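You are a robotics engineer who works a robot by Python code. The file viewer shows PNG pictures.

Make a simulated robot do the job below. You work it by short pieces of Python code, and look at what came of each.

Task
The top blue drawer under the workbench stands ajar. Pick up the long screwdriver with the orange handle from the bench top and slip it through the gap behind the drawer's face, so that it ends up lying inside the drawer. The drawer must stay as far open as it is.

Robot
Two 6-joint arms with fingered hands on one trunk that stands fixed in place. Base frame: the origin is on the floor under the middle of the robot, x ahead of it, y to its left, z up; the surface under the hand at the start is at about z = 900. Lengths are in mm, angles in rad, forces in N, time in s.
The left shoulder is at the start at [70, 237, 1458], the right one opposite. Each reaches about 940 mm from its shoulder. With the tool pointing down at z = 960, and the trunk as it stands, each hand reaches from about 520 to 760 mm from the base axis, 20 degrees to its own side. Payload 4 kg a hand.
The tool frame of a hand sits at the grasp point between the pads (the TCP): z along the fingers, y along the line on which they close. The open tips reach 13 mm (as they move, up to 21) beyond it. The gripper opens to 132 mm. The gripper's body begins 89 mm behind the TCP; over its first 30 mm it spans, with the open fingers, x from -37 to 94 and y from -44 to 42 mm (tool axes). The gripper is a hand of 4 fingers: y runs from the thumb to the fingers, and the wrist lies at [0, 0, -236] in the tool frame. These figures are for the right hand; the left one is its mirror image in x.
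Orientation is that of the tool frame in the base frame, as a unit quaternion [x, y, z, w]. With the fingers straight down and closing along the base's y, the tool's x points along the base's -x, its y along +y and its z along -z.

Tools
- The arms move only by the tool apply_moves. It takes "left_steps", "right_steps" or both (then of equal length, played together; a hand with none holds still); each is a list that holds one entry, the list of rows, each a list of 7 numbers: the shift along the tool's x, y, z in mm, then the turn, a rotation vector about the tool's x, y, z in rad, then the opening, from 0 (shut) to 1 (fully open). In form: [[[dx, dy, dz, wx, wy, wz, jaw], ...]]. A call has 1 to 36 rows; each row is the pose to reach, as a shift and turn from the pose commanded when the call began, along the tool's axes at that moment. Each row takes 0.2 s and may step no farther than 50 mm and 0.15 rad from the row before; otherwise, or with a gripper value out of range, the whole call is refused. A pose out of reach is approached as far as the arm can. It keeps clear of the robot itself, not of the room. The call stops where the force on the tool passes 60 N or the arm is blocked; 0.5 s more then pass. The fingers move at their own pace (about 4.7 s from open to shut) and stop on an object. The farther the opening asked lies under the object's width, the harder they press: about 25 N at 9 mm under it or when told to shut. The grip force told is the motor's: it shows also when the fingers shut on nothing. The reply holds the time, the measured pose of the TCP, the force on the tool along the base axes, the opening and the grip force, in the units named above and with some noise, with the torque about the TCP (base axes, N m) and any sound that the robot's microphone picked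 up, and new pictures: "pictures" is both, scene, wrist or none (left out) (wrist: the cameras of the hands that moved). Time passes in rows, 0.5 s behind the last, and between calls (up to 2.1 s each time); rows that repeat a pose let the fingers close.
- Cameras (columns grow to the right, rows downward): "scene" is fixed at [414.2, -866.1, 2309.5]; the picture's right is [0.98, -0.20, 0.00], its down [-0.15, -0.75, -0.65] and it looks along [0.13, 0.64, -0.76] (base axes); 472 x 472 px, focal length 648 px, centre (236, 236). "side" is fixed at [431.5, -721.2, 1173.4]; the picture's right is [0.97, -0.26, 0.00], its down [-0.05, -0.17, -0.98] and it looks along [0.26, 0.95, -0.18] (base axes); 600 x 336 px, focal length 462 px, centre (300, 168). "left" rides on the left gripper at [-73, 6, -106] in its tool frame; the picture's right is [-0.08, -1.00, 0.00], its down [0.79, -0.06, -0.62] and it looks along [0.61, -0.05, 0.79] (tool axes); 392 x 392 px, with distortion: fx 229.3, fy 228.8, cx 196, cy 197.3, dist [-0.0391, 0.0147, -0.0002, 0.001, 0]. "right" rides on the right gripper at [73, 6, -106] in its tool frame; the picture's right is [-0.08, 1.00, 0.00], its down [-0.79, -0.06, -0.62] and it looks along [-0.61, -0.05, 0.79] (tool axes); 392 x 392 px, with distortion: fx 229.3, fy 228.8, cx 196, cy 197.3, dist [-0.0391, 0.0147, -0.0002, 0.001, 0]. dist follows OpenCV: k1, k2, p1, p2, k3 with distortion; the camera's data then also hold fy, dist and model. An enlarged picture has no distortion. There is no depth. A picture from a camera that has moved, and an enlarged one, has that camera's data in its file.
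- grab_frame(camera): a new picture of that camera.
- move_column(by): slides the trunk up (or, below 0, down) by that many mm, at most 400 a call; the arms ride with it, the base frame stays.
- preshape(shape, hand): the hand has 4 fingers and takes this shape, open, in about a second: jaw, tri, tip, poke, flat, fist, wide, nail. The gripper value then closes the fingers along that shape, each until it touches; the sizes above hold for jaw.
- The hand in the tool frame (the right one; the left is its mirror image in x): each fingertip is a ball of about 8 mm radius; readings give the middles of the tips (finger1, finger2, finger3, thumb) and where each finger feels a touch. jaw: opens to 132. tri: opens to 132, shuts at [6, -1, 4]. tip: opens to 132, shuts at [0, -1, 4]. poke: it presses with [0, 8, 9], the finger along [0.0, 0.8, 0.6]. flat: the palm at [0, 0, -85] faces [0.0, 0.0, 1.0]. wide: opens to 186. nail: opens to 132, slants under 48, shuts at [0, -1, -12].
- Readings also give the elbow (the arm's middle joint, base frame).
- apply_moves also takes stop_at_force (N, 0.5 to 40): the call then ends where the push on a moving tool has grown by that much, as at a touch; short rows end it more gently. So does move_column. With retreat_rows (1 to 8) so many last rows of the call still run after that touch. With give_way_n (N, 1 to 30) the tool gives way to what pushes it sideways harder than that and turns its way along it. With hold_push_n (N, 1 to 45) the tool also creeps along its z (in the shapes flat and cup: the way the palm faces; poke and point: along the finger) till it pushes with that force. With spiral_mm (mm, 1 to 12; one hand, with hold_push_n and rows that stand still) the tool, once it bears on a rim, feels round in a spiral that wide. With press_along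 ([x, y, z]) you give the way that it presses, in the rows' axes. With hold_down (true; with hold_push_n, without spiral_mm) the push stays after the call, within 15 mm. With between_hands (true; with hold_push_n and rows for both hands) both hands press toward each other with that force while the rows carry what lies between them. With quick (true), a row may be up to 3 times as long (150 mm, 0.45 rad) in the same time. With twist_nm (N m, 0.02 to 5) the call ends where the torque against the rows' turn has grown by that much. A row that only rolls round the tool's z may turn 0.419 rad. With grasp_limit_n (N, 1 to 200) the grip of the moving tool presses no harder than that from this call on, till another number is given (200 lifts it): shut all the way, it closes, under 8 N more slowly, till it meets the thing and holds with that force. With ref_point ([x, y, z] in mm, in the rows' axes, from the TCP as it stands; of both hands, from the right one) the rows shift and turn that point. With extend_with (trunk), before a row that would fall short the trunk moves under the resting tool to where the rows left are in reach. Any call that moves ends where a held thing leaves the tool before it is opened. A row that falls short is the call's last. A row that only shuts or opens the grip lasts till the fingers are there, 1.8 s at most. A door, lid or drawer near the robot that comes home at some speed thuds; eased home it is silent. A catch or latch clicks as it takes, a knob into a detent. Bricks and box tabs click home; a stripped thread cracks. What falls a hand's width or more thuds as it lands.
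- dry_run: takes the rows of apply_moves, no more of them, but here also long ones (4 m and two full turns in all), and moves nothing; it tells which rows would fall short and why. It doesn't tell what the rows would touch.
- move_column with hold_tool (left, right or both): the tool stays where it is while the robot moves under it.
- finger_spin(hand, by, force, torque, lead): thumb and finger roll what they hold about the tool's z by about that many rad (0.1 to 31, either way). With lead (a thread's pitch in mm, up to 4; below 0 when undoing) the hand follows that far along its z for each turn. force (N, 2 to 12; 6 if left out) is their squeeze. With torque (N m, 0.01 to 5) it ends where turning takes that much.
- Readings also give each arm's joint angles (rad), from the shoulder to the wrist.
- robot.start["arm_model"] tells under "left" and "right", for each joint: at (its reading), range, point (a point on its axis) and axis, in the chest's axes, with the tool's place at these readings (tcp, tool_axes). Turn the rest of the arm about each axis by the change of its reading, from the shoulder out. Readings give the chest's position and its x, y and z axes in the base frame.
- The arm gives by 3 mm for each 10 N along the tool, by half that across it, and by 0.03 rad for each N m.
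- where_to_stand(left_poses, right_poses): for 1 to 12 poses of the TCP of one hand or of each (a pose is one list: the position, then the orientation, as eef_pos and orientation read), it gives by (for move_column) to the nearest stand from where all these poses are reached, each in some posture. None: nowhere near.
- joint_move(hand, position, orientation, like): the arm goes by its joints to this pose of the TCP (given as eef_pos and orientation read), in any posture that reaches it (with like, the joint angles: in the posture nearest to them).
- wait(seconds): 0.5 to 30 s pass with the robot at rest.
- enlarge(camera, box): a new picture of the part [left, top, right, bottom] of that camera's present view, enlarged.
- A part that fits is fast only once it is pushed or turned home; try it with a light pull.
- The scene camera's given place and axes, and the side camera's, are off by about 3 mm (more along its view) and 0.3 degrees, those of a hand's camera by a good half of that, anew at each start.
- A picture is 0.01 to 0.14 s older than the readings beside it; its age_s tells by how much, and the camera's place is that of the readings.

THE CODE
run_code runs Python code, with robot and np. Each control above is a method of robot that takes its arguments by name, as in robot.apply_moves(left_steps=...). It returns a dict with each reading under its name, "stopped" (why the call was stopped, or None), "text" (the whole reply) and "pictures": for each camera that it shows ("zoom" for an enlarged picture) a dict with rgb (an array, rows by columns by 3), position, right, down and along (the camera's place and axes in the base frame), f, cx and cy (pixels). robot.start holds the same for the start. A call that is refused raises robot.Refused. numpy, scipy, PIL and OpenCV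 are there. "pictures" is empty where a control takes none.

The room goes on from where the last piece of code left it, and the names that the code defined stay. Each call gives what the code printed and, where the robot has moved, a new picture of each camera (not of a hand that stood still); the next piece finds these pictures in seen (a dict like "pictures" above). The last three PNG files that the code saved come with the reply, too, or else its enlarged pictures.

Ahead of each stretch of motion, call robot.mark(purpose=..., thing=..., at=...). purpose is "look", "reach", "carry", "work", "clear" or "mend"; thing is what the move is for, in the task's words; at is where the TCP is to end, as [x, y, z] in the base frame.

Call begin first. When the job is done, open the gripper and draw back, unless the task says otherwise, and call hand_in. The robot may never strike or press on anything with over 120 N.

Request:
begin()

```text
The code runs in /workdir/runs/start0.
time_s: 0.0
left_eef_pos: [359.3, 395.2, 1112.1]
left_orientation: [0.0, 1.0, 0.001, -0.001]
left_wrist_force: [-0.3, -0.2, 0.5]
left_ft_torque: [0.01, -0.03, -0.02]
left_width: 131.9
left_grasp_force: 0.1
left_shape: jaw
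left_fingertips: [[-23.9, 74.2, 4.9], [0.1, 73.6, 4.8], [23.0, 73.5, 5.1], [-0.6, -76.6, 3.5]]
left_joint angles: [-0.346, 1.543, 0.0, 2.286, -1.822, 1.332, -0.829]
left_elbow: [98.6, 597.3, 1435.3]
right_eef_pos: [698.7, -236.7, 1111.3]
right_orientation: [0.0, 1.0, 0.0, 0.0]
right_wrist_force: [0.2, -0.8, 0.5]
right_ft_torque: [0.01, 0.0, -0.01]
right_width: 132.0
right_grasp_force: 0.1
right_shape: jaw
right_fingertips: [[23.3, 73.8, 6.2], [0.0, 74.4, 5.1], [-22.6, 74.0, 4.8], [0.1, -75.8, 3.5]]
right_joint angles: [0.89, 0.0, 0.0, 1.044, 0.0, -1.934, -1.571]
right_elbow: [371.0, -235.1, 1254.4]
trunk travel left (down, up): [-940.0, 0.0]
chest position: [1.1, 0.0, 1457.4]
chest axes: [[1.0, 0.0, -0.0003], [0.0, 1.0, -0.0001], [0.0003, 0.0001, 1.0]]
at 0 s; pictures: scene, right, left, side
```

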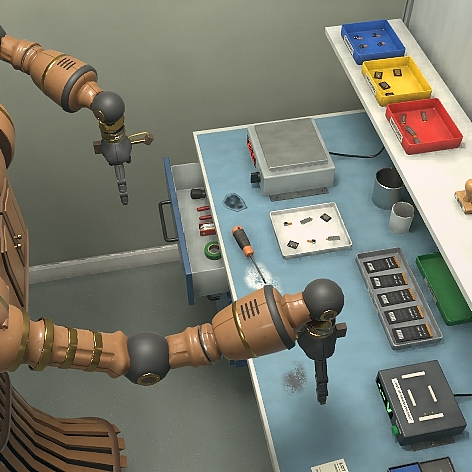

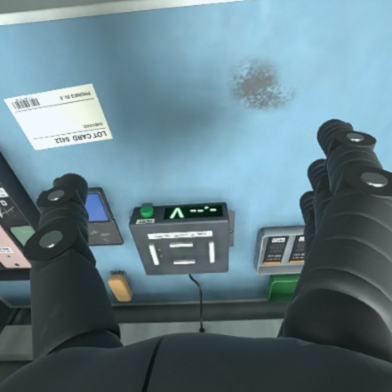

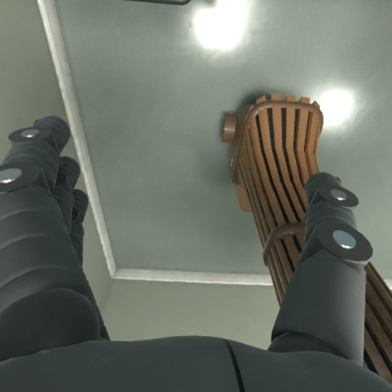

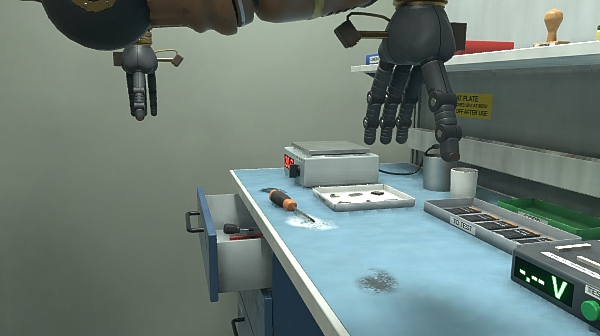

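```python
from PIL import Image
import json
print(robot.start.keys())
print(robot.start['arm_model'])
for k,v in robot.start['pictures'].items():
    print(k,{a:b for a,b in v.items() if a!='rgb'})
def save(p,name):
    Image.fromarray(np.asarray(p['rgb']).astype(np.uint8)).save(name)
z1=robot.enlarge(camera='scene',box=[150,150,310,310])['pictures']['zoom'];save(z1,'z1.png')
z2=robot.enlarge(camera='side',box=[175,160,345,320])['pictures']['zoom'];save(z2,'z2.png')
for z in (z1,z2): print({a:b for a,b in z.items() if a!='rgb'}, z['rgb'].shape)
```

```text
dict_keys(['stopped', 'text', 'time_s', 'left_eef_pos', 'left_orientation', 'left_wrist_force', 'left_ft_torque', 'left_width', 'left_grasp_force', 'left_shape', 'left_fingertips', 'left_joint angles', 'left_elbow', 'right_eef_pos', 'right_orientation', 'right_wrist_force', 'right_ft_torque', 'right_width', 'right_grasp_force', 'right_shape', 'right_fingertips', 'right_joint angles', 'right_elbow', 'trunk travel left (down, up)', 'chest position', 'chest axes', 'pictures', 'arm_model'])
{'left': {'at': [-0.34505, 1.54374, 0.0, 2.28656, -1.8216, 1.33099, -0.82921], 'range': [[-1.15192, 2.96706], [-0.40143, 2.56563], [0.0, 0.0], [0.03491, 2.51327], [-2.86234, 2.86234], [-2.00713, 2.00713], [-3.00197, 3.00197]], 'point': [[69.5, 163.6, 0.3], [69.5, 236.6, 0.3], [68.5, 344.0, -2.4], [95.7, 594.8, -19.4], [193.1, 546.7, -52.9], [359.4, 394.3, -108.3], [359.4, 394.4, -163.3]], 'axis': [[0.0, -1.0, -0.0001], [0.9412, 0.0, -0.3379], [0.0, 0.0, 0.0], [-0.3378, -0.027, -0.9408], [-0.7162, 0.656, 0.2383], [0.6755, 0.7374, 0.0002], [0.0004, -0.0007, 1.0]], 'slides': [False, False, False, False, False, False, False], 'tcp': [359.3, 394.5, -344.6], 'tool_axes': [[-1.0, 0.0001, 0.0004], [0.0001, 1.0, 0.0007], [-0.0004, 0.0007, -1.0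]]}, 'right': {'at': [0.88942, 0.00017, 0.0, 1.04371, 0.00017, -1.9333, -1.57027], 'range': [[-1.15192, 2.96706], [-0.40143, 2.56563], [0.0, 0.0], [0.03491, 2.51327], [-2.86234, 2.86234], [-2.00713, 2.00713], [-3.00197, 3.00197]], 'point': [[69.5, -163.9, 0.3], [69.5, -236.9, 0.3], [153.1, -236.9, -67.4], [367.7, -236.9, -201.1], [481.0, -236.9, -191.5], [698.1, -236.9, -109.1], [698.2, -236.9, -164.1]], 'axis': [[0.0, -1.0, -0.0001], [-0.6295, 0.0001, -0.777], [0.0, 0.0, 0.0], [-0.0001, -1.0, 0.0], [0.9349, -0.0001, 0.3549], [0.0, -1.0, -0.0002], [0.0004, 0.0002, -1.0]], 'slides': [False, False, False, False, False, False, False], 'tcp': [698.2, -236.9, -345.4], 'tool_axes': [[-1.0, 0.0005, -0.0004], [0.0005, 1.0, 0.0002], [0.0004, 0.0002, -1.0]]}}
scene {'position': array([ 414.2, -866.1, 2309.5]), 'right': array([ 0.9803, -0.1973,  0.    ]), 'down': array([-0.1502, -0.7464, -0.6483]), 'along': array([ 0.1279,  0.6356, -0.7614]), 'f': 648.4, 'cx': 236.0, 'cy': 236.0, 'age_s': 0.029}
right {'position': array([ 626.6, -232.3, 1218.1]), 'right': array([ 7.75e-02,  9.97e-01, -8.00e-04]), 'down': array([ 0.7846, -0.0605,  0.617 ]), 'along': array([ 0.6152, -0.0484, -0.7869]), 'f': 229.3, 'cx': 196.0, 'cy': 197.3, 'fy': 228.8, 'dist': array([-0.0391,  0.0147, -0.0002,  0.001 ,  0.    ]), 'model': 'radial', 'age_s': 0.037}
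left {'position': array([ 434.7,  400.6, 1218.2]), 'right': array([ 7.850e-02, -9.969e-01, -1.000e-04]), 'down': array([-0.7839, -0.0618,  0.6178]), 'along': array([-0.6159, -0.0483, -0.7864]), 'f': 229.3, 'cx': 196.0, 'cy': 197.3, 'fy': 228.8, 'dist': array([-0.0391,  0.0147, -0.0002,  0.001 ,  0.    ]), 'model': 'radial', 'age_s': 0.024}
side {'position': array([ 431.5, -721.2, 1173.4]), 'right': array([ 0.9651, -0.2617,  0.    ]), 'down': array([-0.046 , -0.1698, -0.9844]), 'along': array([ 0.2576,  0.9501, -0.176 ]), 'f': 461.6, 'cx': 300.0, 'cy': 168.0, 'age_s': 0.031}
{'position': array([ 414.2, -866.1, 2309.5]), 'right': array([ 0.9803, -0.1973,  0.    ]), 'down': array([-0.1502, -0.7464, -0.6483]), 'along': array([ 0.1279,  0.6356, -0.7614]), 'f': 1912.8, 'cx': 253.7, 'cy': 253.7, 'age_s': 0.029} (472, 472, 3)
{'position': array([ 431.5, -721.2, 1173.4]), 'right': array([ 0.9651, -0.2617,  0.    ]), 'down': array([-0.046 , -0.1698, -0.9844]), 'along': array([ 0.2576,  0.9501, -0.176 ]), 'f': 969.3, 'cx': 384.0, 'cy': 16.8, 'age_s': 0.031} (336, 600, 3)
at 0 s; pictures: z1.png, z2.png
```

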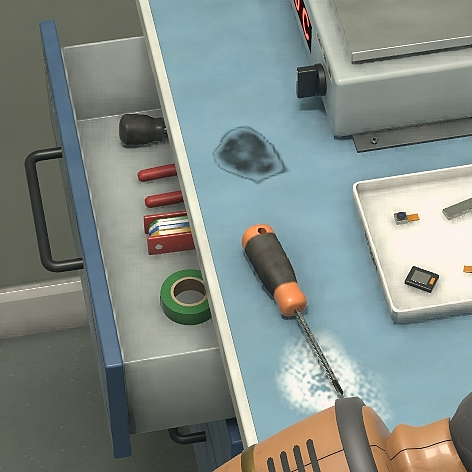

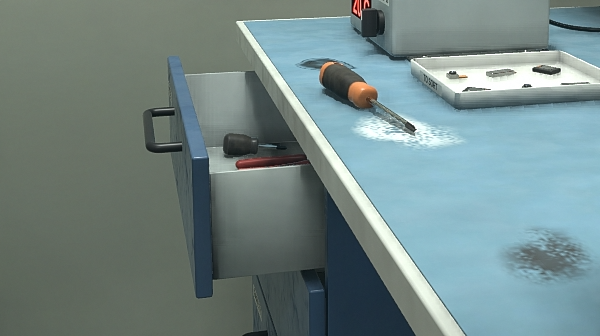

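```python
import cv2
def ray(p,u,v):
    fy=p.get('fy',p['f'])
    if 'dist' in p and p['dist'] is not None:
        K=np.array([[p['f'],0,p['cx']],[0,fy,p['cy']],[0,0,1]])
        x,y=cv2.undistortPoints(np.array([[[u,v]]],float),K,np.array(p['dist'],float))[0,0]
    else:
        x=(u-p['cx'])/p['f'];y=(v-p['cy'])/fy
    d=np.array(p['along'])+x*np.array(p['right'])+y*np.array(p['down'])
    return np.array(p['position'],float),d/np.linalg.norm(d)
def onz(p,u,v,z):
    o,d=ray(p,u,v);return o+d*(z-o[2])/d[2]
def tri(*obs):
    A=np.zeros((3,3));b=np.zeros(3);rs=[]
    for p,u,v in obs:
        o,d=ray(p,u,v);M=np.eye(3)-np.outer(d,d);A+=M;b+=M@o;rs.append((o,M))
    X=np.linalg.solve(A,b)
    return X.round(1),[round(float(np.linalg.norm(M@(X-o))),1) for o,M in rs]
def proj(p,X):
    d=np.array(X,float)-p['position']
    c=np.array([d@p['right'],d@p['down'],d@p['along']])
    fy=p.get('fy',p['f'])
    if 'dist' in p and p['dist'] is not None:
        K=np.array([[p['f'],0,p['cx']],[0,fy,p['cy']],[0,0,1]])
        return cv2.projectPoints(c[None],np.zeros(3),np.zeros(3),K,np.array(p['dist'],float))[0][0,0]
    return np.array([p['cx']+p['f']*c[0]/c[2],p['cy']+fy*c[1]/c[2]])
print('tip',tri((z1,342,394),(z2,415,130)))
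print('handle end',tri((z1,255,230),(z2,326,70)))
print('neck',tri((z1,298,312),(z2,372,101)))
print('face far top back',tri((z1,55,21),(z2,180,56)))
print('face far top front',tri((z1,40,23),(z2,167,57)))
print('face near top back',tri((z1,123,363),(z2,209,157)))
print('face near top front',tri((z1,104,366),(z2,191,158)))
print('face near bottom back',tri((z1,131,455),(z2,213,295)))
print('wall near top at face',tri((z1,124,364),(z2,211,173)))
print('wall far top at face',tri((z1,62,47),(z2,186,75)))
def zoom(cam,box,name=None,s=2):
    z=robot.enlarge(camera=cam,box=box)['pictures']['zoom']
    if s!=1:
        z=dict(z);im=cv2.resize(np.asarray(z['rgb']).astype(np.uint8),None,fx=s,fy=s,interpolation=cv2.INTER_CUBIC)
        z['rgb']=im;z['f']=z['f']*s;z['cx']=z['cx']*s;z['cy']=z['cy']*s
        if 'fy' in z: z['fy']=z['fy']*s
    if name: save(z,name)
    return z
z3=zoom('scene',[210,215,290,295],'z3.png')
z4=zoom('side',[245,175,345,231],'z4.png')
z5=zoom('scene',[155,175,255,275],'z5.png')
```

```text
tip (array([693.8, 126.7, 905.6]), [1.9, 1.9])
handle end (array([650.6, 321.8, 922.4]), [3.8, 3.8])
neck (array([675.3, 223.8, 910.1]), [0.5, 0.5])
face far top back (array([507.8, 717.5, 862.4]), [0.4, 0.4])
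face far top front (array([490. , 718.2, 861.8]), [1.5, 1.5])
face near top back (array([508. , 234.4, 860.6]), [1.2, 1.2])
face near top front (array([489.9, 233.9, 861.3]), [1.0, 1.0])
face near bottom back (array([507.4, 230.4, 712.8]), [1.5, 1.5])
wall near top at face (array([510.5, 250.1, 838.1]), [0.9, 0.9])
wall far top at face (array([513.1, 702. , 836.6]), [1.1, 1.1])
at 0 s; pictures: z3.png, z4.png, z5.png
```

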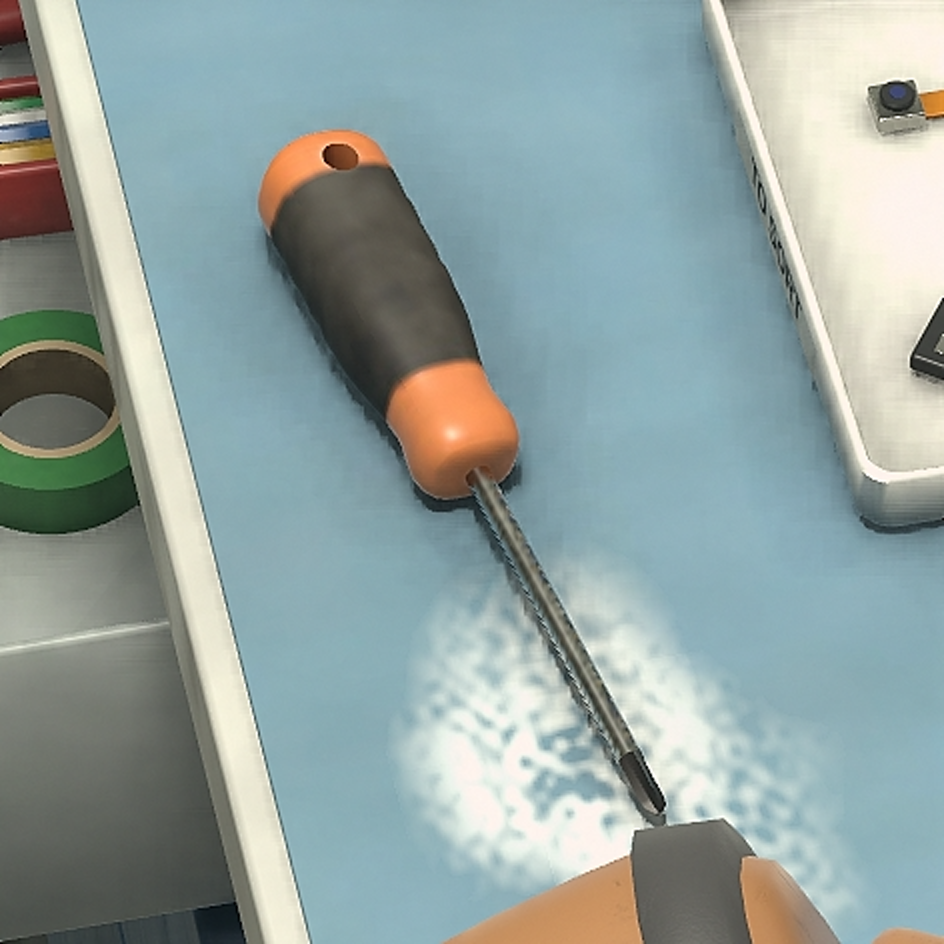

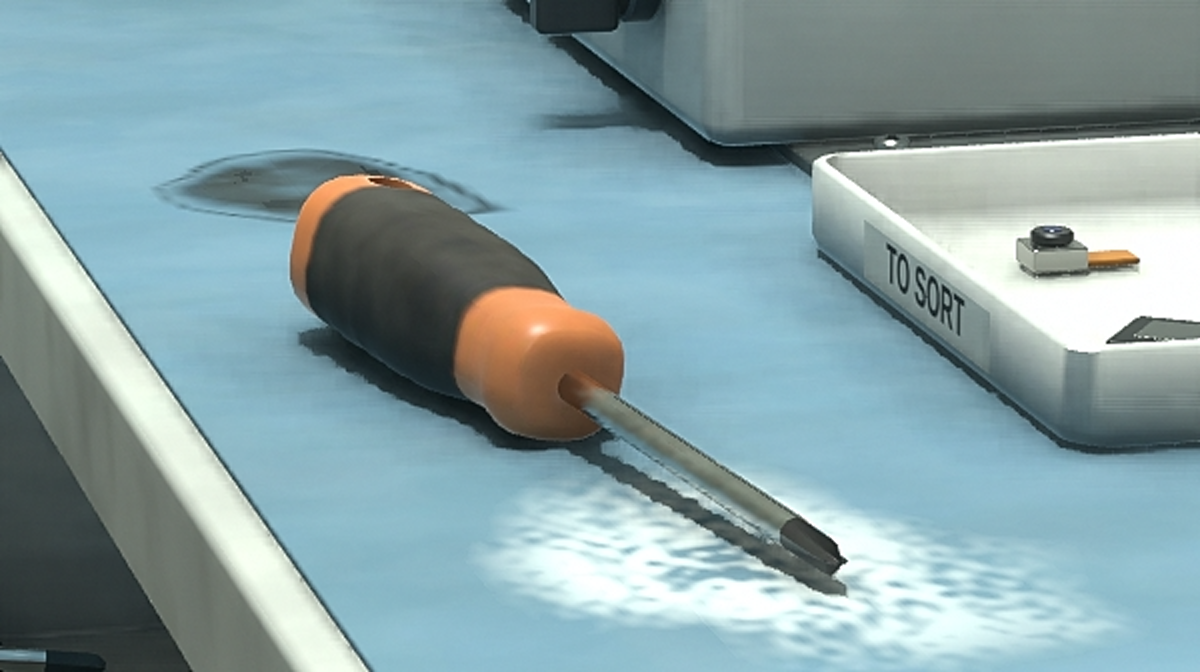

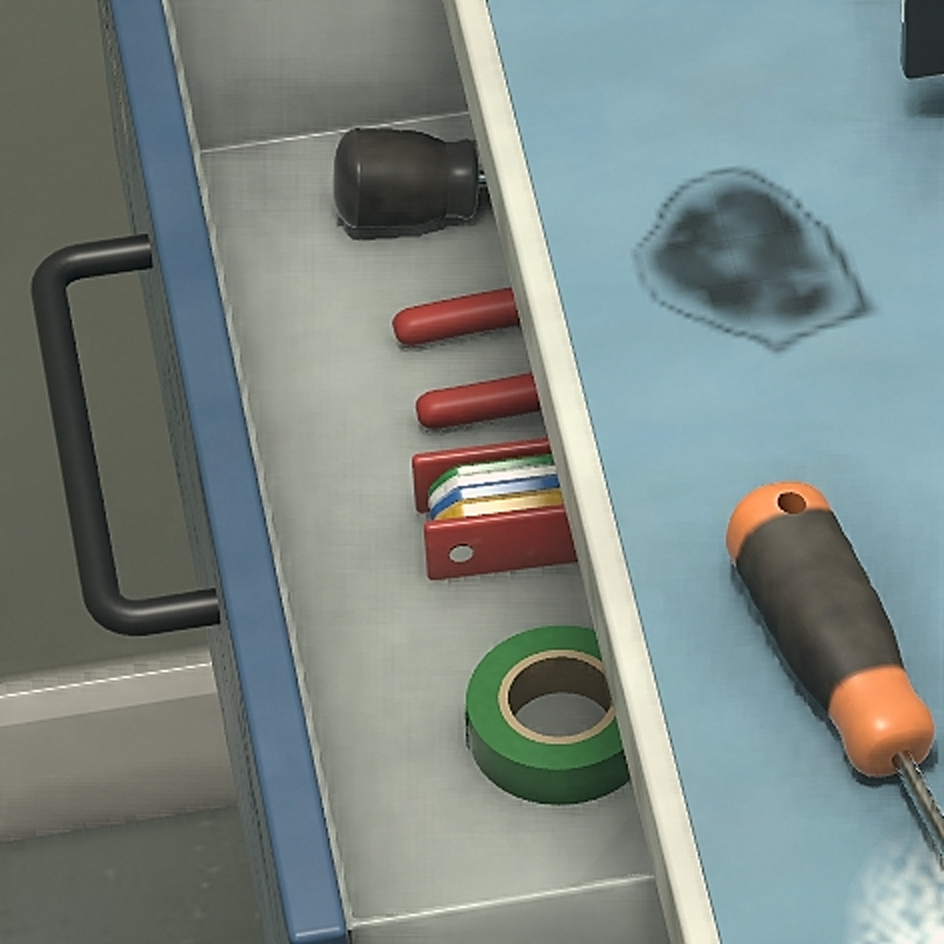

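```python
print('tip',tri((z3,660,811),(z4,843,565)))
print('neck',tri((z3,478,477),(z4,573,388)))
print('hole top',tri((z3,340,156),(z4,394,182)))
print('tray corner bottom',tri((z3,872,524),(z4,1075,448)))
print('bench far corner',tri((robot.start['pictures']['scene'],193,132),(robot.start['pictures']['side'],230,170)))
for u,v in [(77,0),(309,940),(42,0),(273,940)]: print('edge',onz(z3,u,v,900))
for u,v in [(237,22),(455,336),(245,22),(472,336)]: print('edge side',onz(z2,u,v,900))
for zz in (900,880,870,860):
    print(zz,'lower edge',onz(z3,23,0,zz),onz(z3,245,940,zz),onz(z2,417,336,zz))
for zz in (720,730,740,750):
    print(zz,'floor corner',onz(z5,202,151,zz),onz(z5,468,113,zz))
z6=zoom('side',[190,190,290,246],'z6.png')
z7=zoom('side',[190,230,330,309],'z7.png')
z8=zoom('scene',[155,120,255,220],'z8.png')
```

```text
tip (array([694.2, 126.2, 905.3]), [1.4, 1.4])
neck (array([672.9, 224.1, 911.9]), [1.5, 1.5])
hole top (array([658.3, 310.7, 932. ]), [0.8, 0.8])
tray corner bottom (array([762.3, 201.6, 900. ]), [2.1, 2.1])
bench far corner (array([600.5, 782.1, 899.4]), [0.2, 0.2])
edge [610.89270125 401.18672761 900.        ]
edge [611.16246663 110.20441574 900.        ]
edge [602.35592037 402.90488212 900.        ]
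edge [603.23460653 111.80001586 900.        ]
edge side [598.89048019 770.18118498 900.        ]
edge side [ 602.66811631 -242.90743061  900.        ]
edge side [610.9034475 766.9237054 900.       ]
edge side [ 611.92024482 -245.41627117  900.        ]
900 lower edge [597.72166789 403.83759457 900.        ] [597.06849311 113.04103817 900.        ] [ 581.98688787 -237.29943404  900.        ]
880 lower edge [600.32573554 421.85728375 880.        ] [599.66329259 126.93449029 880.        ] [ 592.99543855 -201.90070939  880.        ]
870 lower edge [601.62776937 430.86712833 870.        ] [600.96069233 133.88121635 870.        ] [ 598.4997139  -184.20134707  870.        ]
860 lower edge [602.9298032  439.87697292 860.        ] [602.25809207 140.82794241 860.        ] [ 604.00398924 -166.50198474  860.        ]
720 floor corner [521.18956206 699.27647809 720.        ] [618.92744493 699.3285733  720.        ]
730 floor corner [520.51646006 689.42824608 730.        ] [617.6394459  689.48001355 730.        ]
740 floor corner [519.84335807 679.58001407 740.        ] [616.35144688 679.63145379 740.        ]
750 floor corner [519.17025607 669.73178206 750.        ] [615.06344786 669.78289404 750.        ]
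at 0 s; pictures: z6.png, z7.png, z8.png
```

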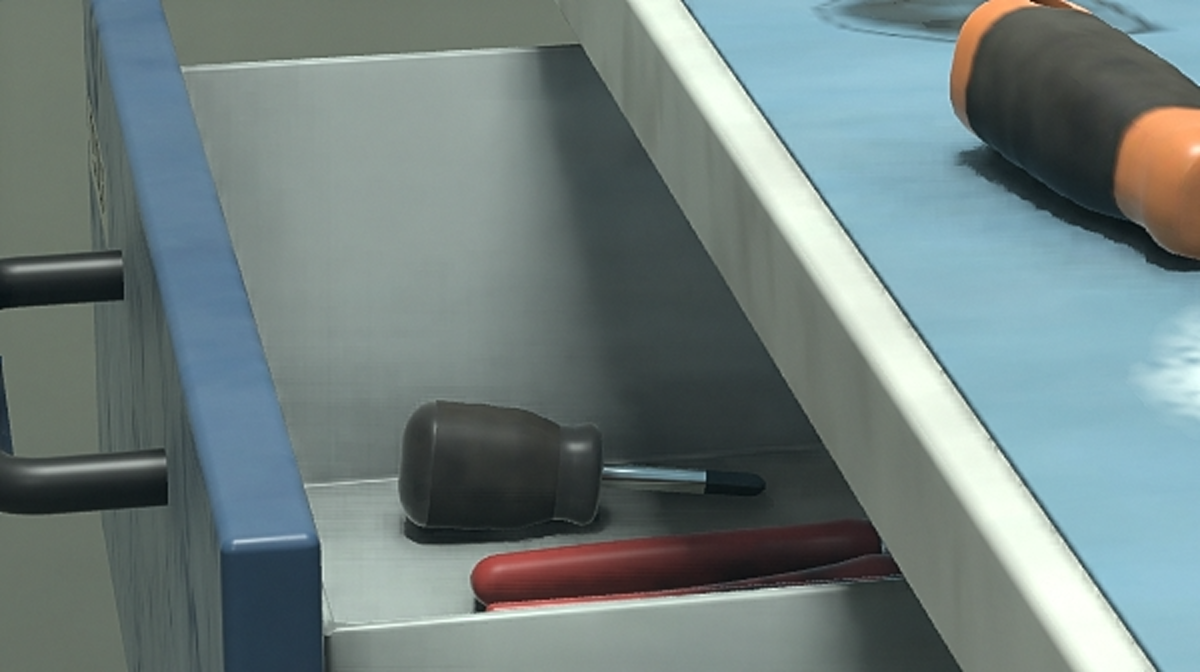

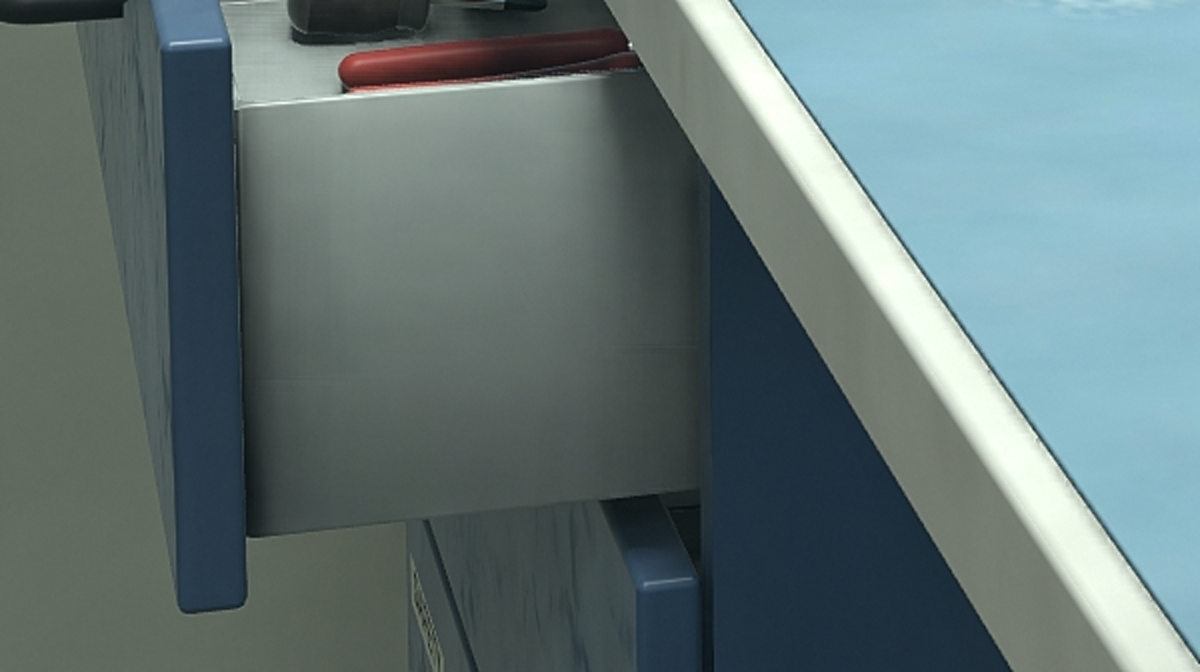

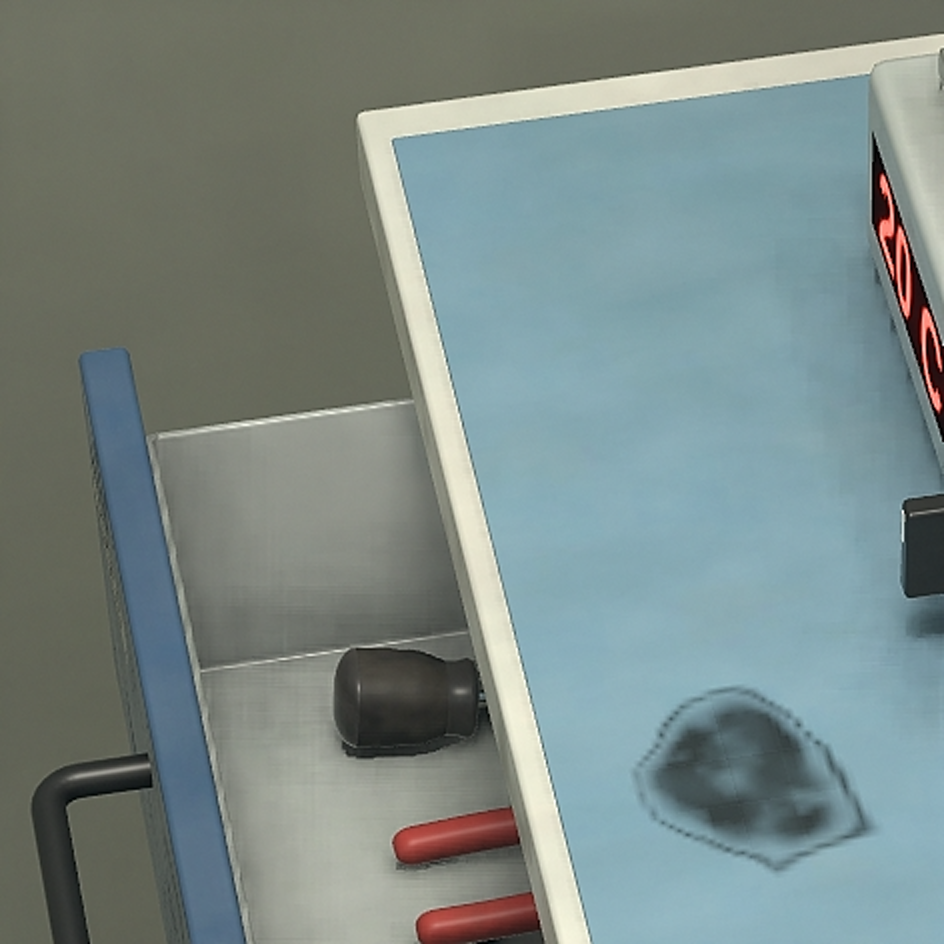

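```python
def ony(p,u,v,y):
    o,d=ray(p,u,v);return o+d*(y-o[1])/d[1]
np.set_printoptions(precision=1,suppress=True)
print('far wall top',tri((z8,158,437),(z6,186,68)))
print('near wall top',tri((z5,354,924),(z6,330,628)))
print('floor line side', ony(z6,310,485,700),ony(z6,398,479,700),' scene',ony(z5,202,151,700))
print('near wall bottom',ony(z7,250,537,250))
print('stubby end',tri((z5,335,182),(z6,400,466)))
print('stubby neck',tri((z5,478,180),(z6,602,473)))
print('plier end',tri((z5,393,326),(z6,471,578)))
for n,(u,v,zz) in dict(pl2=(416,410,732),hex1=(413,458,750),hex2=(425,525,750),hex2b=(429,579,724),tape=(466,705,743),tapec=(557,696,743)).items(): print(n,onz(z5,u,v,zz))
za=zoom('side',[60,20,240,125],'za.png')
zb=zoom('side',[260,0,560,168],'zb.png')
zc=zoom('scene',[65,90,185,210],'zc.png')
```

```text
far wall top (array([513.7, 698.9, 837.5]), [0.3, 0.3])
near wall top (array([511.3, 252.1, 837.5]), [1.8, 1.8])
floor line side [541.4 700.  722.8] [564.4 700.  722.5]  scene [521.2 700.  719.3]
near wall bottom [508.7 250.  720.7]
stubby end (array([562.5, 654.9, 740.1]), [1.7, 1.7])
stubby neck (array([613.3, 650.5, 735.3]), [1.5, 1.5])
plier end (array([572.8, 591. , 730.3]), [1.6, 1.6])
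pl2 [575.7 548.6 732. ]
hex1 [569.3 510.9 750. ]
hex2 [568.4 480.4 750. ]
hex2b [568.4 478.6 724. ]
tape [569.6 406.1 743. ]
tapec [599.8 404.  743. ]
at 0 s; pictures: za.png, zb.png, zc.png
```

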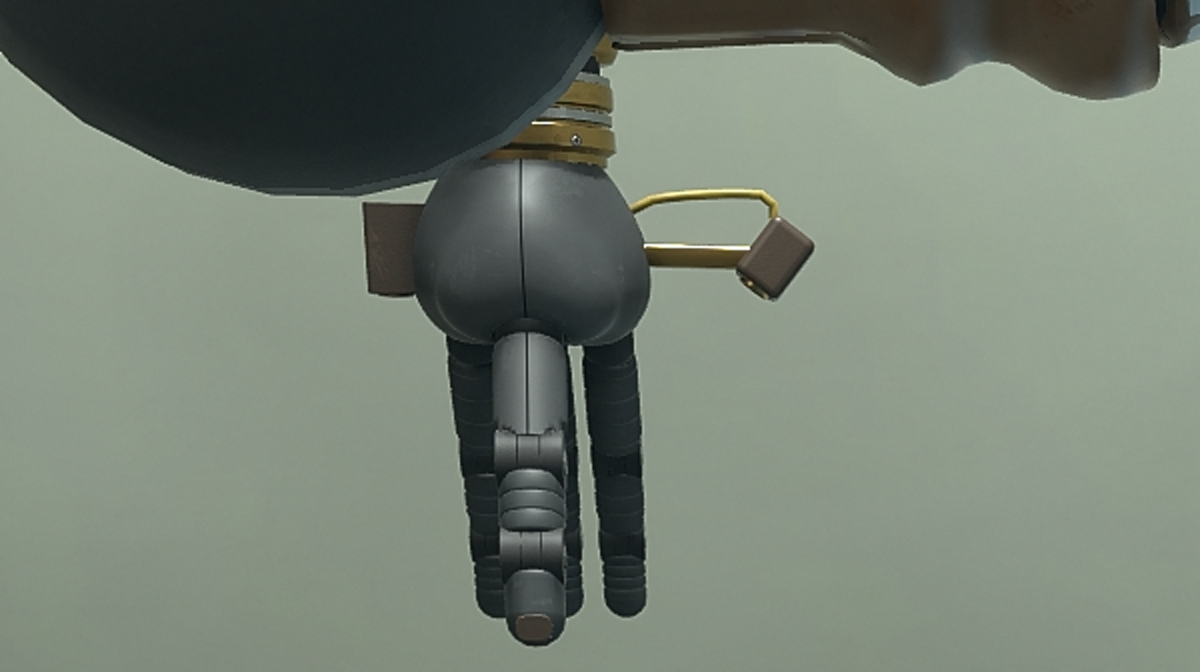

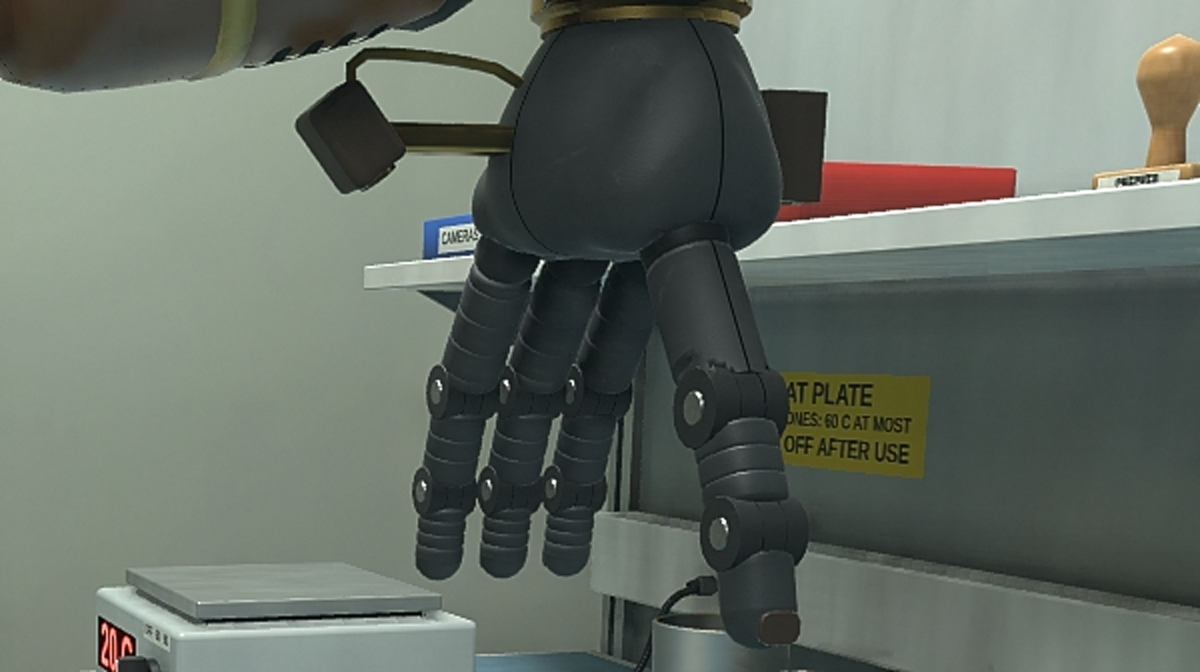

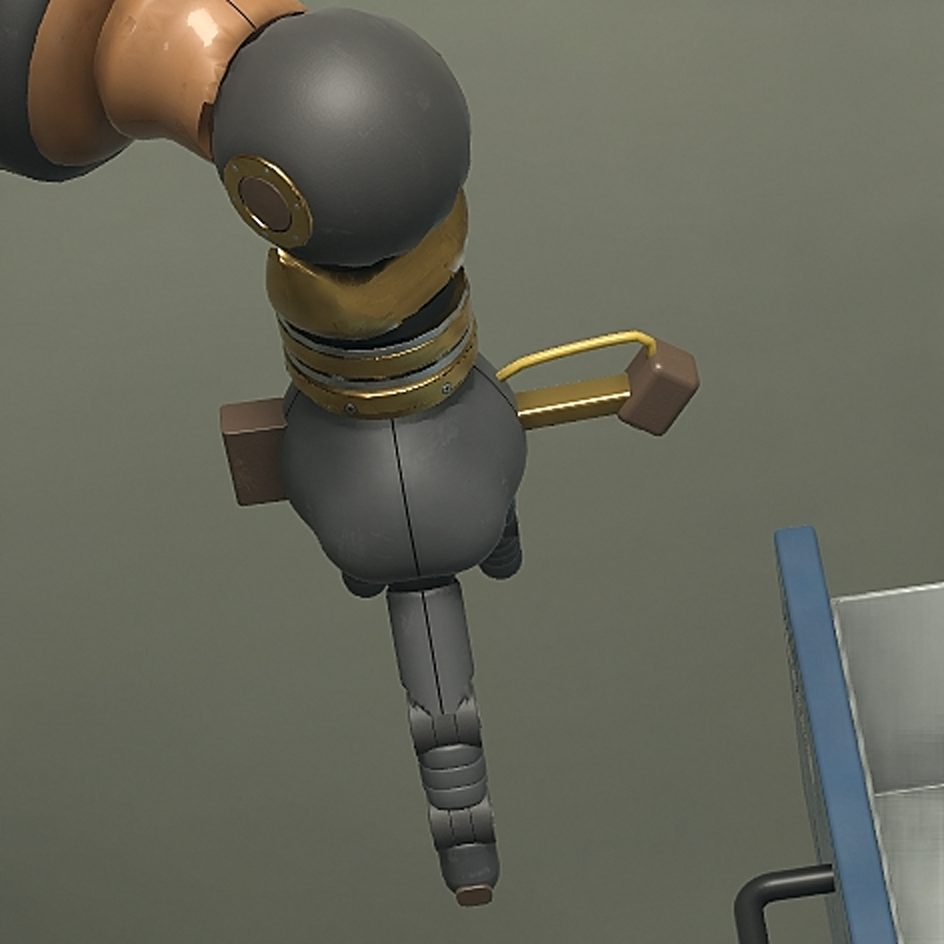

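```python
from scipy.spatial.transform import Rotation as Rot, Slerp
from scipy.optimize import least_squares
np.set_printoptions(precision=2,suppress=True)
for n,(u,v,zz) in dict(capL=(272,232,919),capR=(388,167,919),frL=(388,412,914),frR=(480,362,914),butt=(305,134,922),neck=(478,477,912),tip=(660,811,905)).items(): print(n,onz(z3,u,v,zz))
M=robot.start['arm_model']['left']
def fk(q,chest=np.array([1.1,0,1457.4])):
    R=np.eye(3);t=np.zeros(3);pts=[]
    for i in range(7):
        a=np.array(M['axis'][i]);p=np.array(M['point'][i]);pts.append(R@p+t+chest)
        Ri=Rot.from_rotvec(a*(q[i]-M['at'][i])).as_matrix()
        t=R@(p-Ri@p)+t;R=R@Ri
    return R@np.array(M['tcp'])+t+chest,R@np.array(M['tool_axes']).T,pts
def ik(P,R,q0):
    idx=[0,1,3,4,5,6]
    def f(x):
        q=np.zeros(7);q[idx]=x;p,r,_=fk(q)
        return np.r_[p-P,300*Rot.from_matrix(r@R.T).as_rotvec()]
    s=least_squares(f,np.array(q0)[idx]);q=np.zeros(7);q[idx]=s.x
    return q,np.linalg.norm(s.fun)
def Rdown(deg):
    a=np.radians(deg);x=np.array([np.cos(a),np.sin(a),0]);z=np.array([0,0,-1.]);return np.c_[x,np.cross(z,x),z]
P0=np.array(robot.start['left_eef_pos']);q0=robot.start['left_joint angles']
for a1,a2 in ((282.3,270),(102.3,90)):
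    q=q0;print('option',a1)
    W=[(P0,180),([662,275,1000],a1),([662,275,925],a1),([552,480,960],a2),([552,480,790],a2)]
    for (pa,aa),(pb,ab) in zip(W[:-1],W[1:]):
        for s in np.linspace(0,1,9)[1:]:
            q,e=ik(np.array(pa)*(1-s)+np.array(pb)*s,Rdown(aa*(1-s)+ab*s),q)
        print(pb,q,round(e,1),'elbow',fk(q)[2][3])
    print(robot.where_to_stand(left_poses=[list(map(float,p))+list(Rot.from_matrix(Rdown(a)).as_quat()) for p,a in W[1:]])['text'])
```

```text
capL [640.6  301.16 919.  ]
capR [671.99 315.86 919.  ]
frL [657.33 245.33 914.  ]
frR [681.78 255.97 914.  ]
butt [653.96 327.59 922.  ]
neck [674.32 223.57 912.  ]
tip [695.57 126.02 905.  ]
option 282.3
[662, 275, 1000] [ 0.68  0.07  0.    1.08 -3.09  1.77  0.18] 0.0 elbow [ 321.1   261.73 1200.79]
[662, 275, 925] [ 0.69  0.06  0.    0.86 -3.09  1.55  0.17] 0.0 elbow [ 321.68  259.3  1201.13]
[552, 480, 960] [ 0.38  0.52  0.    1.28 -2.66  1.7  -0.15] 0.0 elbow [ 215.44  415.6  1181.36]
[552, 480, 790] [ 0.55  0.37  0.    0.55 -2.8   1.16 -0.35] 0.0 elbow [ 272.64  367.51 1190.44]
by: -100.0
option 102.3
[662, 275, 1000] [ 0.69  0.07  0.    1.08 -3.09  1.77 -2.96] 0.0 elbow [ 321.16  261.69 1200.84]
[662, 275, 925] [ 0.69  0.06  0.    0.86 -3.09  1.55 -2.97] 0.0 elbow [ 321.75  259.27 1201.2 ]
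[552, 480, 960] [ 0.38  0.52  0.    1.28 -2.66  1.7  -3.29] 0.0 elbow [ 215.49  415.54 1181.35]
[552, 480, 790] [ 0.55  0.37  0.    0.55 -2.8   1.16 -3.49] 0.0 elbow [ 272.7   367.47 1190.47]
by: -100.0
at 0 s; pictures: scene, side
```

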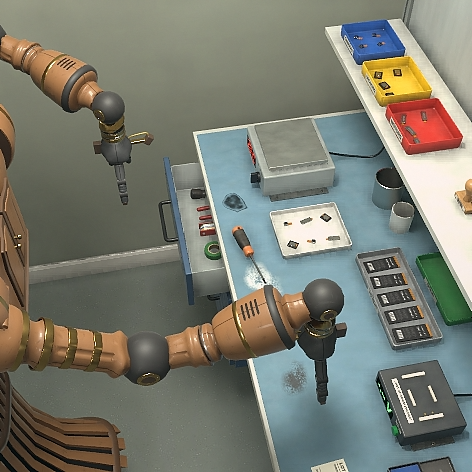

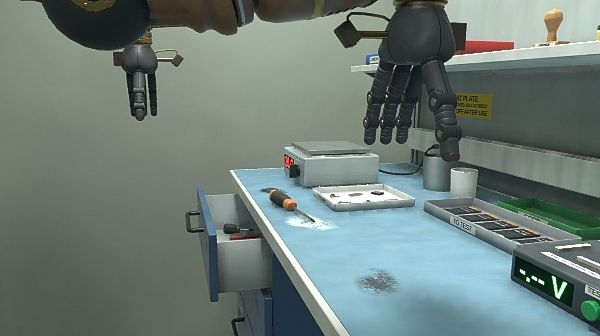

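```python
def Rt(deg,tilt,roll=0):
    # tilt>0: fingers lean toward tool +x (the screwdriver's tip)
    return Rdown(deg)@Rot.from_rotvec([0,np.radians(tilt),0]).as_matrix()@Rot.from_rotvec([np.radians(roll),0,0]).as_matrix()
def rows_of(poses,Pc,Rc):
    return [[float(x) for x in np.r_[Rc.T@(np.array(p)-Pc),Rot.from_matrix(Rc.T@R).as_rotvec(),j]] for p,R,j in poses]
def ease(n):
    t=np.arange(1,n+1)/n;return 0.5-0.5*np.cos(np.pi*t)
def bez(ctrl,s):
    c=[np.array(x,float) for x in ctrl]
    while len(c)>1: c=[a*(1-s)+b*s for a,b in zip(c[:-1],c[1:])]
    return c[0]
def slerp(Ra,Rb,s): return Ra@Rot.from_rotvec(s*Rot.from_matrix(Ra.T@Rb).as_rotvec()).as_matrix()
Pc=P0.copy();Rc=Rot.from_quat(robot.start['left_orientation']).as_matrix()
G=np.array([662.7,277,917.])
for tilt in (11,13,15):
    Rg=Rt(282,tilt);Pg=G-10*Rg[:,2];Ppre=Pg-65*Rg[:,2]
    poses=[(bez([Pc,[520,340,1100],Ppre-70*Rg[:,2],Ppre],s),slerp(Rc,Rg,s),1-0.58*s) for s in ease(20)]
    poses+=[(Pg,Rg,.42),(Pg+[0,0,50],Rg,.42),([550,440,950],Rt(270,8),.42),([550,440,860],Rt(270,3),.42),([550,440,790],Rt(270,3),.42),([550,440,790],Rt(270,0),.42),([550,440,775],Rt(270,3),.42)]
    q=q0
    for i,(p,R,j) in enumerate(poses):
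        q,e=ik(np.array(p),R,q)
        if i>=19: print(tilt,np.array(p),q,round(e,1))
    print(robot.dry_run(left_steps=[rows_of(poses,Pc,Rc)])['text'])
```

```text
11 [659.72 291.   990.62] [ 0.65  0.18  0.    1.08 -2.8   1.71  0.15] 0.0
11 [662.3  278.87 926.82] [ 0.66  0.14  0.    0.88 -2.84  1.53  0.11] 0.0
11 [662.3  278.87 976.82] [ 0.66  0.16  0.    1.04 -2.83  1.67  0.15] 0.0
11 [550 440 950] [ 0.37  0.5   0.    1.27 -2.53  1.69 -0.13] 0.0
11 [550 440 860] [ 0.38  0.4   0.    1.04 -2.72  1.47 -0.2 ] 0.0
11 [550 440 790] [ 0.48  0.34  0.    0.69 -2.77  1.23 -0.3 ] 0.0
11 [550 440 790] [ 0.46  0.33  0.    0.73 -2.83  1.23 -0.26] 0.0
11 [550 440 775] [ 0.53  0.33  0.    0.56 -2.77  1.15 -0.33] 0.0
left hand would fall short: row 5, 6, 7, 8, 9, 10, 11, 12, 13, 14, 15, 16 (row 5: joint 5 at its end (1 is at the shoulder); short by 14.0 mm and 0.052 rad; another posture of the arm reaches the last pose; with extend_with the robot looks for a place from which the rows are in reach)
left fingertips at the last pose, as now bent (base frame): [[477.0, 462.0, 769.0], [477.0, 439.0, 770.0], [477.0, 416.0, 772.0], [627.0, 439.0, 772.0]]
13 [659.19 293.5  990.08] [ 0.65  0.2   0.    1.07 -2.75  1.7   0.15] 0.0
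13 [662.23 279.2  926.74] [ 0.66  0.16  0.    0.87 -2.79  1.52  0.1 ] 0.0
13 [662.23 279.2  976.74] [ 0.65  0.17  0.    1.03 -2.78  1.66  0.15] 0.0
13 [550 440 950] [ 0.37  0.5   0.    1.27 -2.53  1.69 -0.13] 0.0
13 [550 440 860] [ 0.38  0.4   0.    1.04 -2.72  1.47 -0.2 ] 0.0
13 [550 440 790] [ 0.48  0.34  0.    0.69 -2.77  1.23 -0.3 ] 0.0
13 [550 440 790] [ 0.46  0.33  0.    0.73 -2.83  1.23 -0.26] 0.0
13 [550 440 775] [ 0.53  0.33  0.    0.56 -2.77  1.15 -0.33] 0.0
left hand would fall short: row 5, 6, 7, 8, 9, 10, 11, 12, 13, 14, 15, 16 (row 5: joint 5 at its end (1 is at the shoulder); short by 14.0 mm and 0.052 rad; another posture of the arm reaches the last pose; with extend_with the robot looks for a place from which the rows are in reach)
left fingertips at the last pose, as now bent (base frame): [[477.0, 462.0, 769.0], [477.0, 439.0, 770.0], [477.0, 416.0, 772.0], [627.0, 439.0, 772.0]]
15 [658.66 295.99 989.44] [ 0.65  0.22  0.    1.07 -2.7   1.69  0.14] 0.0
15 [662.16 279.53 926.66] [ 0.66  0.17  0.    0.87 -2.75  1.51  0.09] 0.0
15 [662.16 279.53 976.66] [ 0.65  0.18  0.    1.03 -2.73  1.65  0.14] 0.0
15 [550 440 950] [ 0.37  0.5   0.    1.27 -2.53  1.69 -0.13] 0.0
15 [550 440 860] [ 0.38  0.4   0.    1.04 -2.72  1.47 -0.2 ] 0.0
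15 [550 440 790] [ 0.48  0.34  0.    0.69 -2.77  1.23 -0.3 ] 0.0
15 [550 440 790] [ 0.46  0.33  0.    0.73 -2.83  1.23 -0.26] 0.0
15 [550 440 775] [ 0.53  0.33  0.    0.56 -2.77  1.15 -0.33] 0.0
left hand would fall short: row 5, 6, 7, 8, 9, 10, 11, 12, 13, 14, 15 (row 5: joint 5 at its end (1 is at the shoulder); short by 14.0 mm and 0.052 rad; another posture of the arm reaches the last pose; with extend_with the robot looks for a place from which the rows are in reach)
left fingertips at the last pose, as now bent (base frame): [[477.0, 462.0, 769.0], [477.0, 439.0, 770.0], [477.0, 416.0, 772.0], [627.0, 439.0, 772.0]]
at 0 s; pictures: scene, side
```

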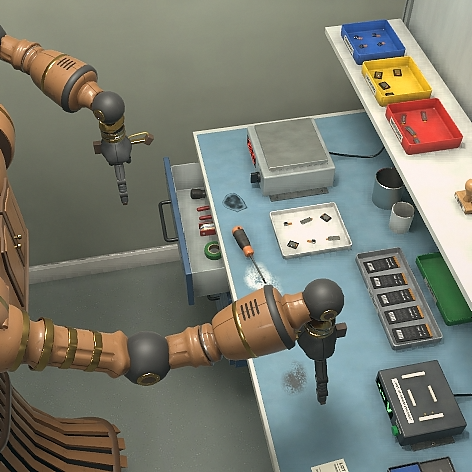

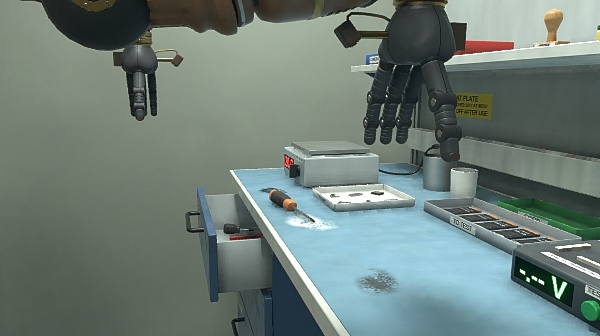

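```python
tilt=13
Rg=Rt(282,tilt);Pg=G-10*Rg[:,2];Ppre=Pg-65*Rg[:,2]
def show(poses,q):
    for i,(p,R,j) in enumerate(poses):
        q,e=ik(np.array(p),R,q);print(i+1,np.array(p).round(0),q,round(e,1),fk(q)[2][3].round(0))
poses=[(bez([Pc,[520,340,1100],Ppre-70*Rg[:,2],Ppre],s),slerp(Rc,Rg,s),1-0.58*s) for s in ease(20)]
show(poses,q0)
poses=[(bez([Pc,[430,400,1030],[620,330,1030],Ppre],s),slerp(Rc,Rg,s),1-0.58*s) for s in ease(20)]
show(poses,q0)
print(robot.dry_run(left_steps=[rows_of(poses,Pc,Rc)])['text'])
```

```text
1 [ 362.  394. 1112.] [-0.27  1.4   0.    2.28 -1.88  1.48 -0.86] 0.0 [  84.  590. 1390.]
2 [ 371.  391. 1111.] [-0.16  1.2   0.    2.26 -1.95  1.67 -0.89] 0.0 [  81.  571. 1325.]
3 [ 385.  386. 1110.] [-0.06  1.02  0.    2.22 -2.04  1.84 -0.91] 0.0 [  91.  542. 1269.]
4 [ 405.  380. 1108.] [ 0.04  0.86  0.    2.16 -2.15  1.98 -0.92] 0.0 [ 111.  508. 1226.]
5 [ 428.  372. 1105.] [ 0.13  0.72  0.    2.09 -2.26  2.08 -0.91] 0.0 [ 137.  473. 1195.]
6 [ 455.  364. 1101.] [ 0.22  0.6   0.    2.   -2.37  2.14 -0.89] 0.0 [ 165.  439. 1176.]
7 [ 483.  355. 1096.] [ 0.3   0.5   0.    1.9  -2.48  2.17 -0.86] 0.0 [ 193.  409. 1166.]
8 [ 513.  346. 1089.] [ 0.37  0.42  0.    1.79 -2.57  2.16 -0.8 ] 0.0 [ 218.  383. 1164.]
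9 [ 541.  338. 1081.] [ 0.44  0.36  0.    1.68 -2.64  2.13 -0.72] 0.0 [ 240.  363. 1167.]
10 [ 568.  329. 1072.] [ 0.49  0.32  0.    1.56 -2.69  2.09 -0.62] 0.0 [ 260.  348. 1173.]
11 [ 592.  322. 1062.] [ 0.55  0.28  0.    1.45 -2.72  2.03 -0.51] 0.0 [ 276.  336. 1180.]
12 [ 613.  315. 1051.] [ 0.59  0.25  0.    1.35 -2.74  1.97 -0.4 ] 0.0 [ 289.  327. 1187.]
13 [ 629.  310. 1040.] [ 0.62  0.24  0.    1.27 -2.75  1.91 -0.29] 0.0 [ 299.  320. 1192.]
14 [ 641.  305. 1029.] [ 0.64  0.22  0.    1.2  -2.76  1.86 -0.19] 0.0 [ 305.  316. 1197.]
15 [ 650.  301. 1018.] [ 0.65  0.21  0.    1.15 -2.76  1.81 -0.09] 0.0 [ 309.  313. 1199.]
16 [ 655.  298. 1009.] [ 0.66  0.21  0.    1.11 -2.76  1.77 -0.01] 0.0 [ 310.  310. 1200.]
17 [ 657.  296. 1001.] [ 0.66  0.2   0.    1.09 -2.76  1.74  0.06] 0.0 [ 310.  309. 1199.]
18 [659. 295. 995.] [ 0.65  0.2   0.    1.08 -2.76  1.72  0.11] 0.0 [ 309.  308. 1198.]
19 [659. 294. 991.] [ 0.65  0.2   0.    1.07 -2.75  1.7   0.14] 0.0 [ 308.  308. 1197.]
20 [659. 294. 990.] [ 0.65  0.2   0.    1.07 -2.75  1.7   0.15] 0.0 [ 308.  308. 1197.]
1 [ 361.  395. 1111.] [-0.31  1.47  0.    2.28 -1.85  1.41 -0.84] 0.0 [  89.  593. 1412.]
2 [ 365.  395. 1106.] [-0.24  1.32  0.    2.26 -1.91  1.54 -0.86] 0.0 [  80.  584. 1363.]
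3 [ 372.  395. 1099.] [-0.18  1.18  0.    2.23 -1.97  1.66 -0.87] 0.0 [  77.  568. 1318.]
4 [ 383.  395. 1091.] [-0.12  1.05  0.    2.18 -2.05  1.77 -0.86] 0.0 [  81.  547. 1276.]
5 [ 397.  393. 1081.] [-0.05  0.92  0.    2.12 -2.13  1.86 -0.85] 0.0 [  91.  522. 1240.]
6 [ 416.  390. 1071.] [ 0.02  0.8   0.    2.05 -2.22  1.93 -0.82] 0.0 [ 107.  494. 1209.]
7 [ 438.  385. 1061.] [ 0.09  0.69  0.    1.97 -2.31  1.98 -0.79] 0.0 [ 128.  465. 1186.]
8 [ 464.  378. 1051.] [ 0.17  0.6   0.    1.87 -2.4   2.01 -0.73] 0.0 [ 152.  438. 1171.]
9 [ 492.  369. 1043.] [ 0.25  0.51  0.    1.77 -2.48  2.01 -0.67] 0.0 [ 178.  412. 1162.]
10 [ 521.  360. 1035.] [ 0.32  0.44  0.    1.66 -2.55  2.   -0.59] 0.0 [ 203.  389. 1160.]
11 [ 549.  349. 1028.] [ 0.39  0.38  0.    1.56 -2.61  1.97 -0.49] 0.0 [ 227.  369. 1162.]
12 [ 576.  339. 1022.] [ 0.46  0.33  0.    1.45 -2.66  1.94 -0.39] 0.0 [ 249.  353. 1168.]
13 [ 599.  329. 1016.] [ 0.52  0.29  0.    1.35 -2.69  1.89 -0.29] 0.0 [ 267.  340. 1175.]
14 [ 618.  319. 1011.] [ 0.56  0.26  0.    1.27 -2.71  1.85 -0.19] 0.0 [ 281.  330. 1182.]
15 [ 633.  311. 1005.] [ 0.6   0.24  0.    1.2  -2.73  1.8  -0.09] 0.0 [ 292.  322. 1187.]
16 [ 644.  305. 1001.] [ 0.62  0.22  0.    1.15 -2.74  1.77 -0.01] 0.0 [ 299.  316. 1192.]
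17 [651. 300. 996.] [ 0.64  0.21  0.    1.11 -2.75  1.74  0.05] 0.0 [ 304.  312. 1195.]
18 [656. 296. 993.] [ 0.64  0.21  0.    1.09 -2.75  1.72  0.1 ] 0.0 [ 307.  310. 1196.]
19 [658. 294. 991.] [ 0.65  0.2   0.    1.08 -2.75  1.7   0.14] 0.0 [ 308.  308. 1197.]
20 [659. 294. 990.] [ 0.65  0.2   0.    1.07 -2.75  1.7   0.15] 0.0 [ 308.  308. 1197.]
every row is in reach
left fingertips at the last pose, as now bent (base frame): [[583.0, 298.0, 981.0], [588.0, 276.0, 986.0], [592.0, 254.0, 991.0], [734.0, 308.0, 987.0]]
at 0 s; pictures: scene, side
```

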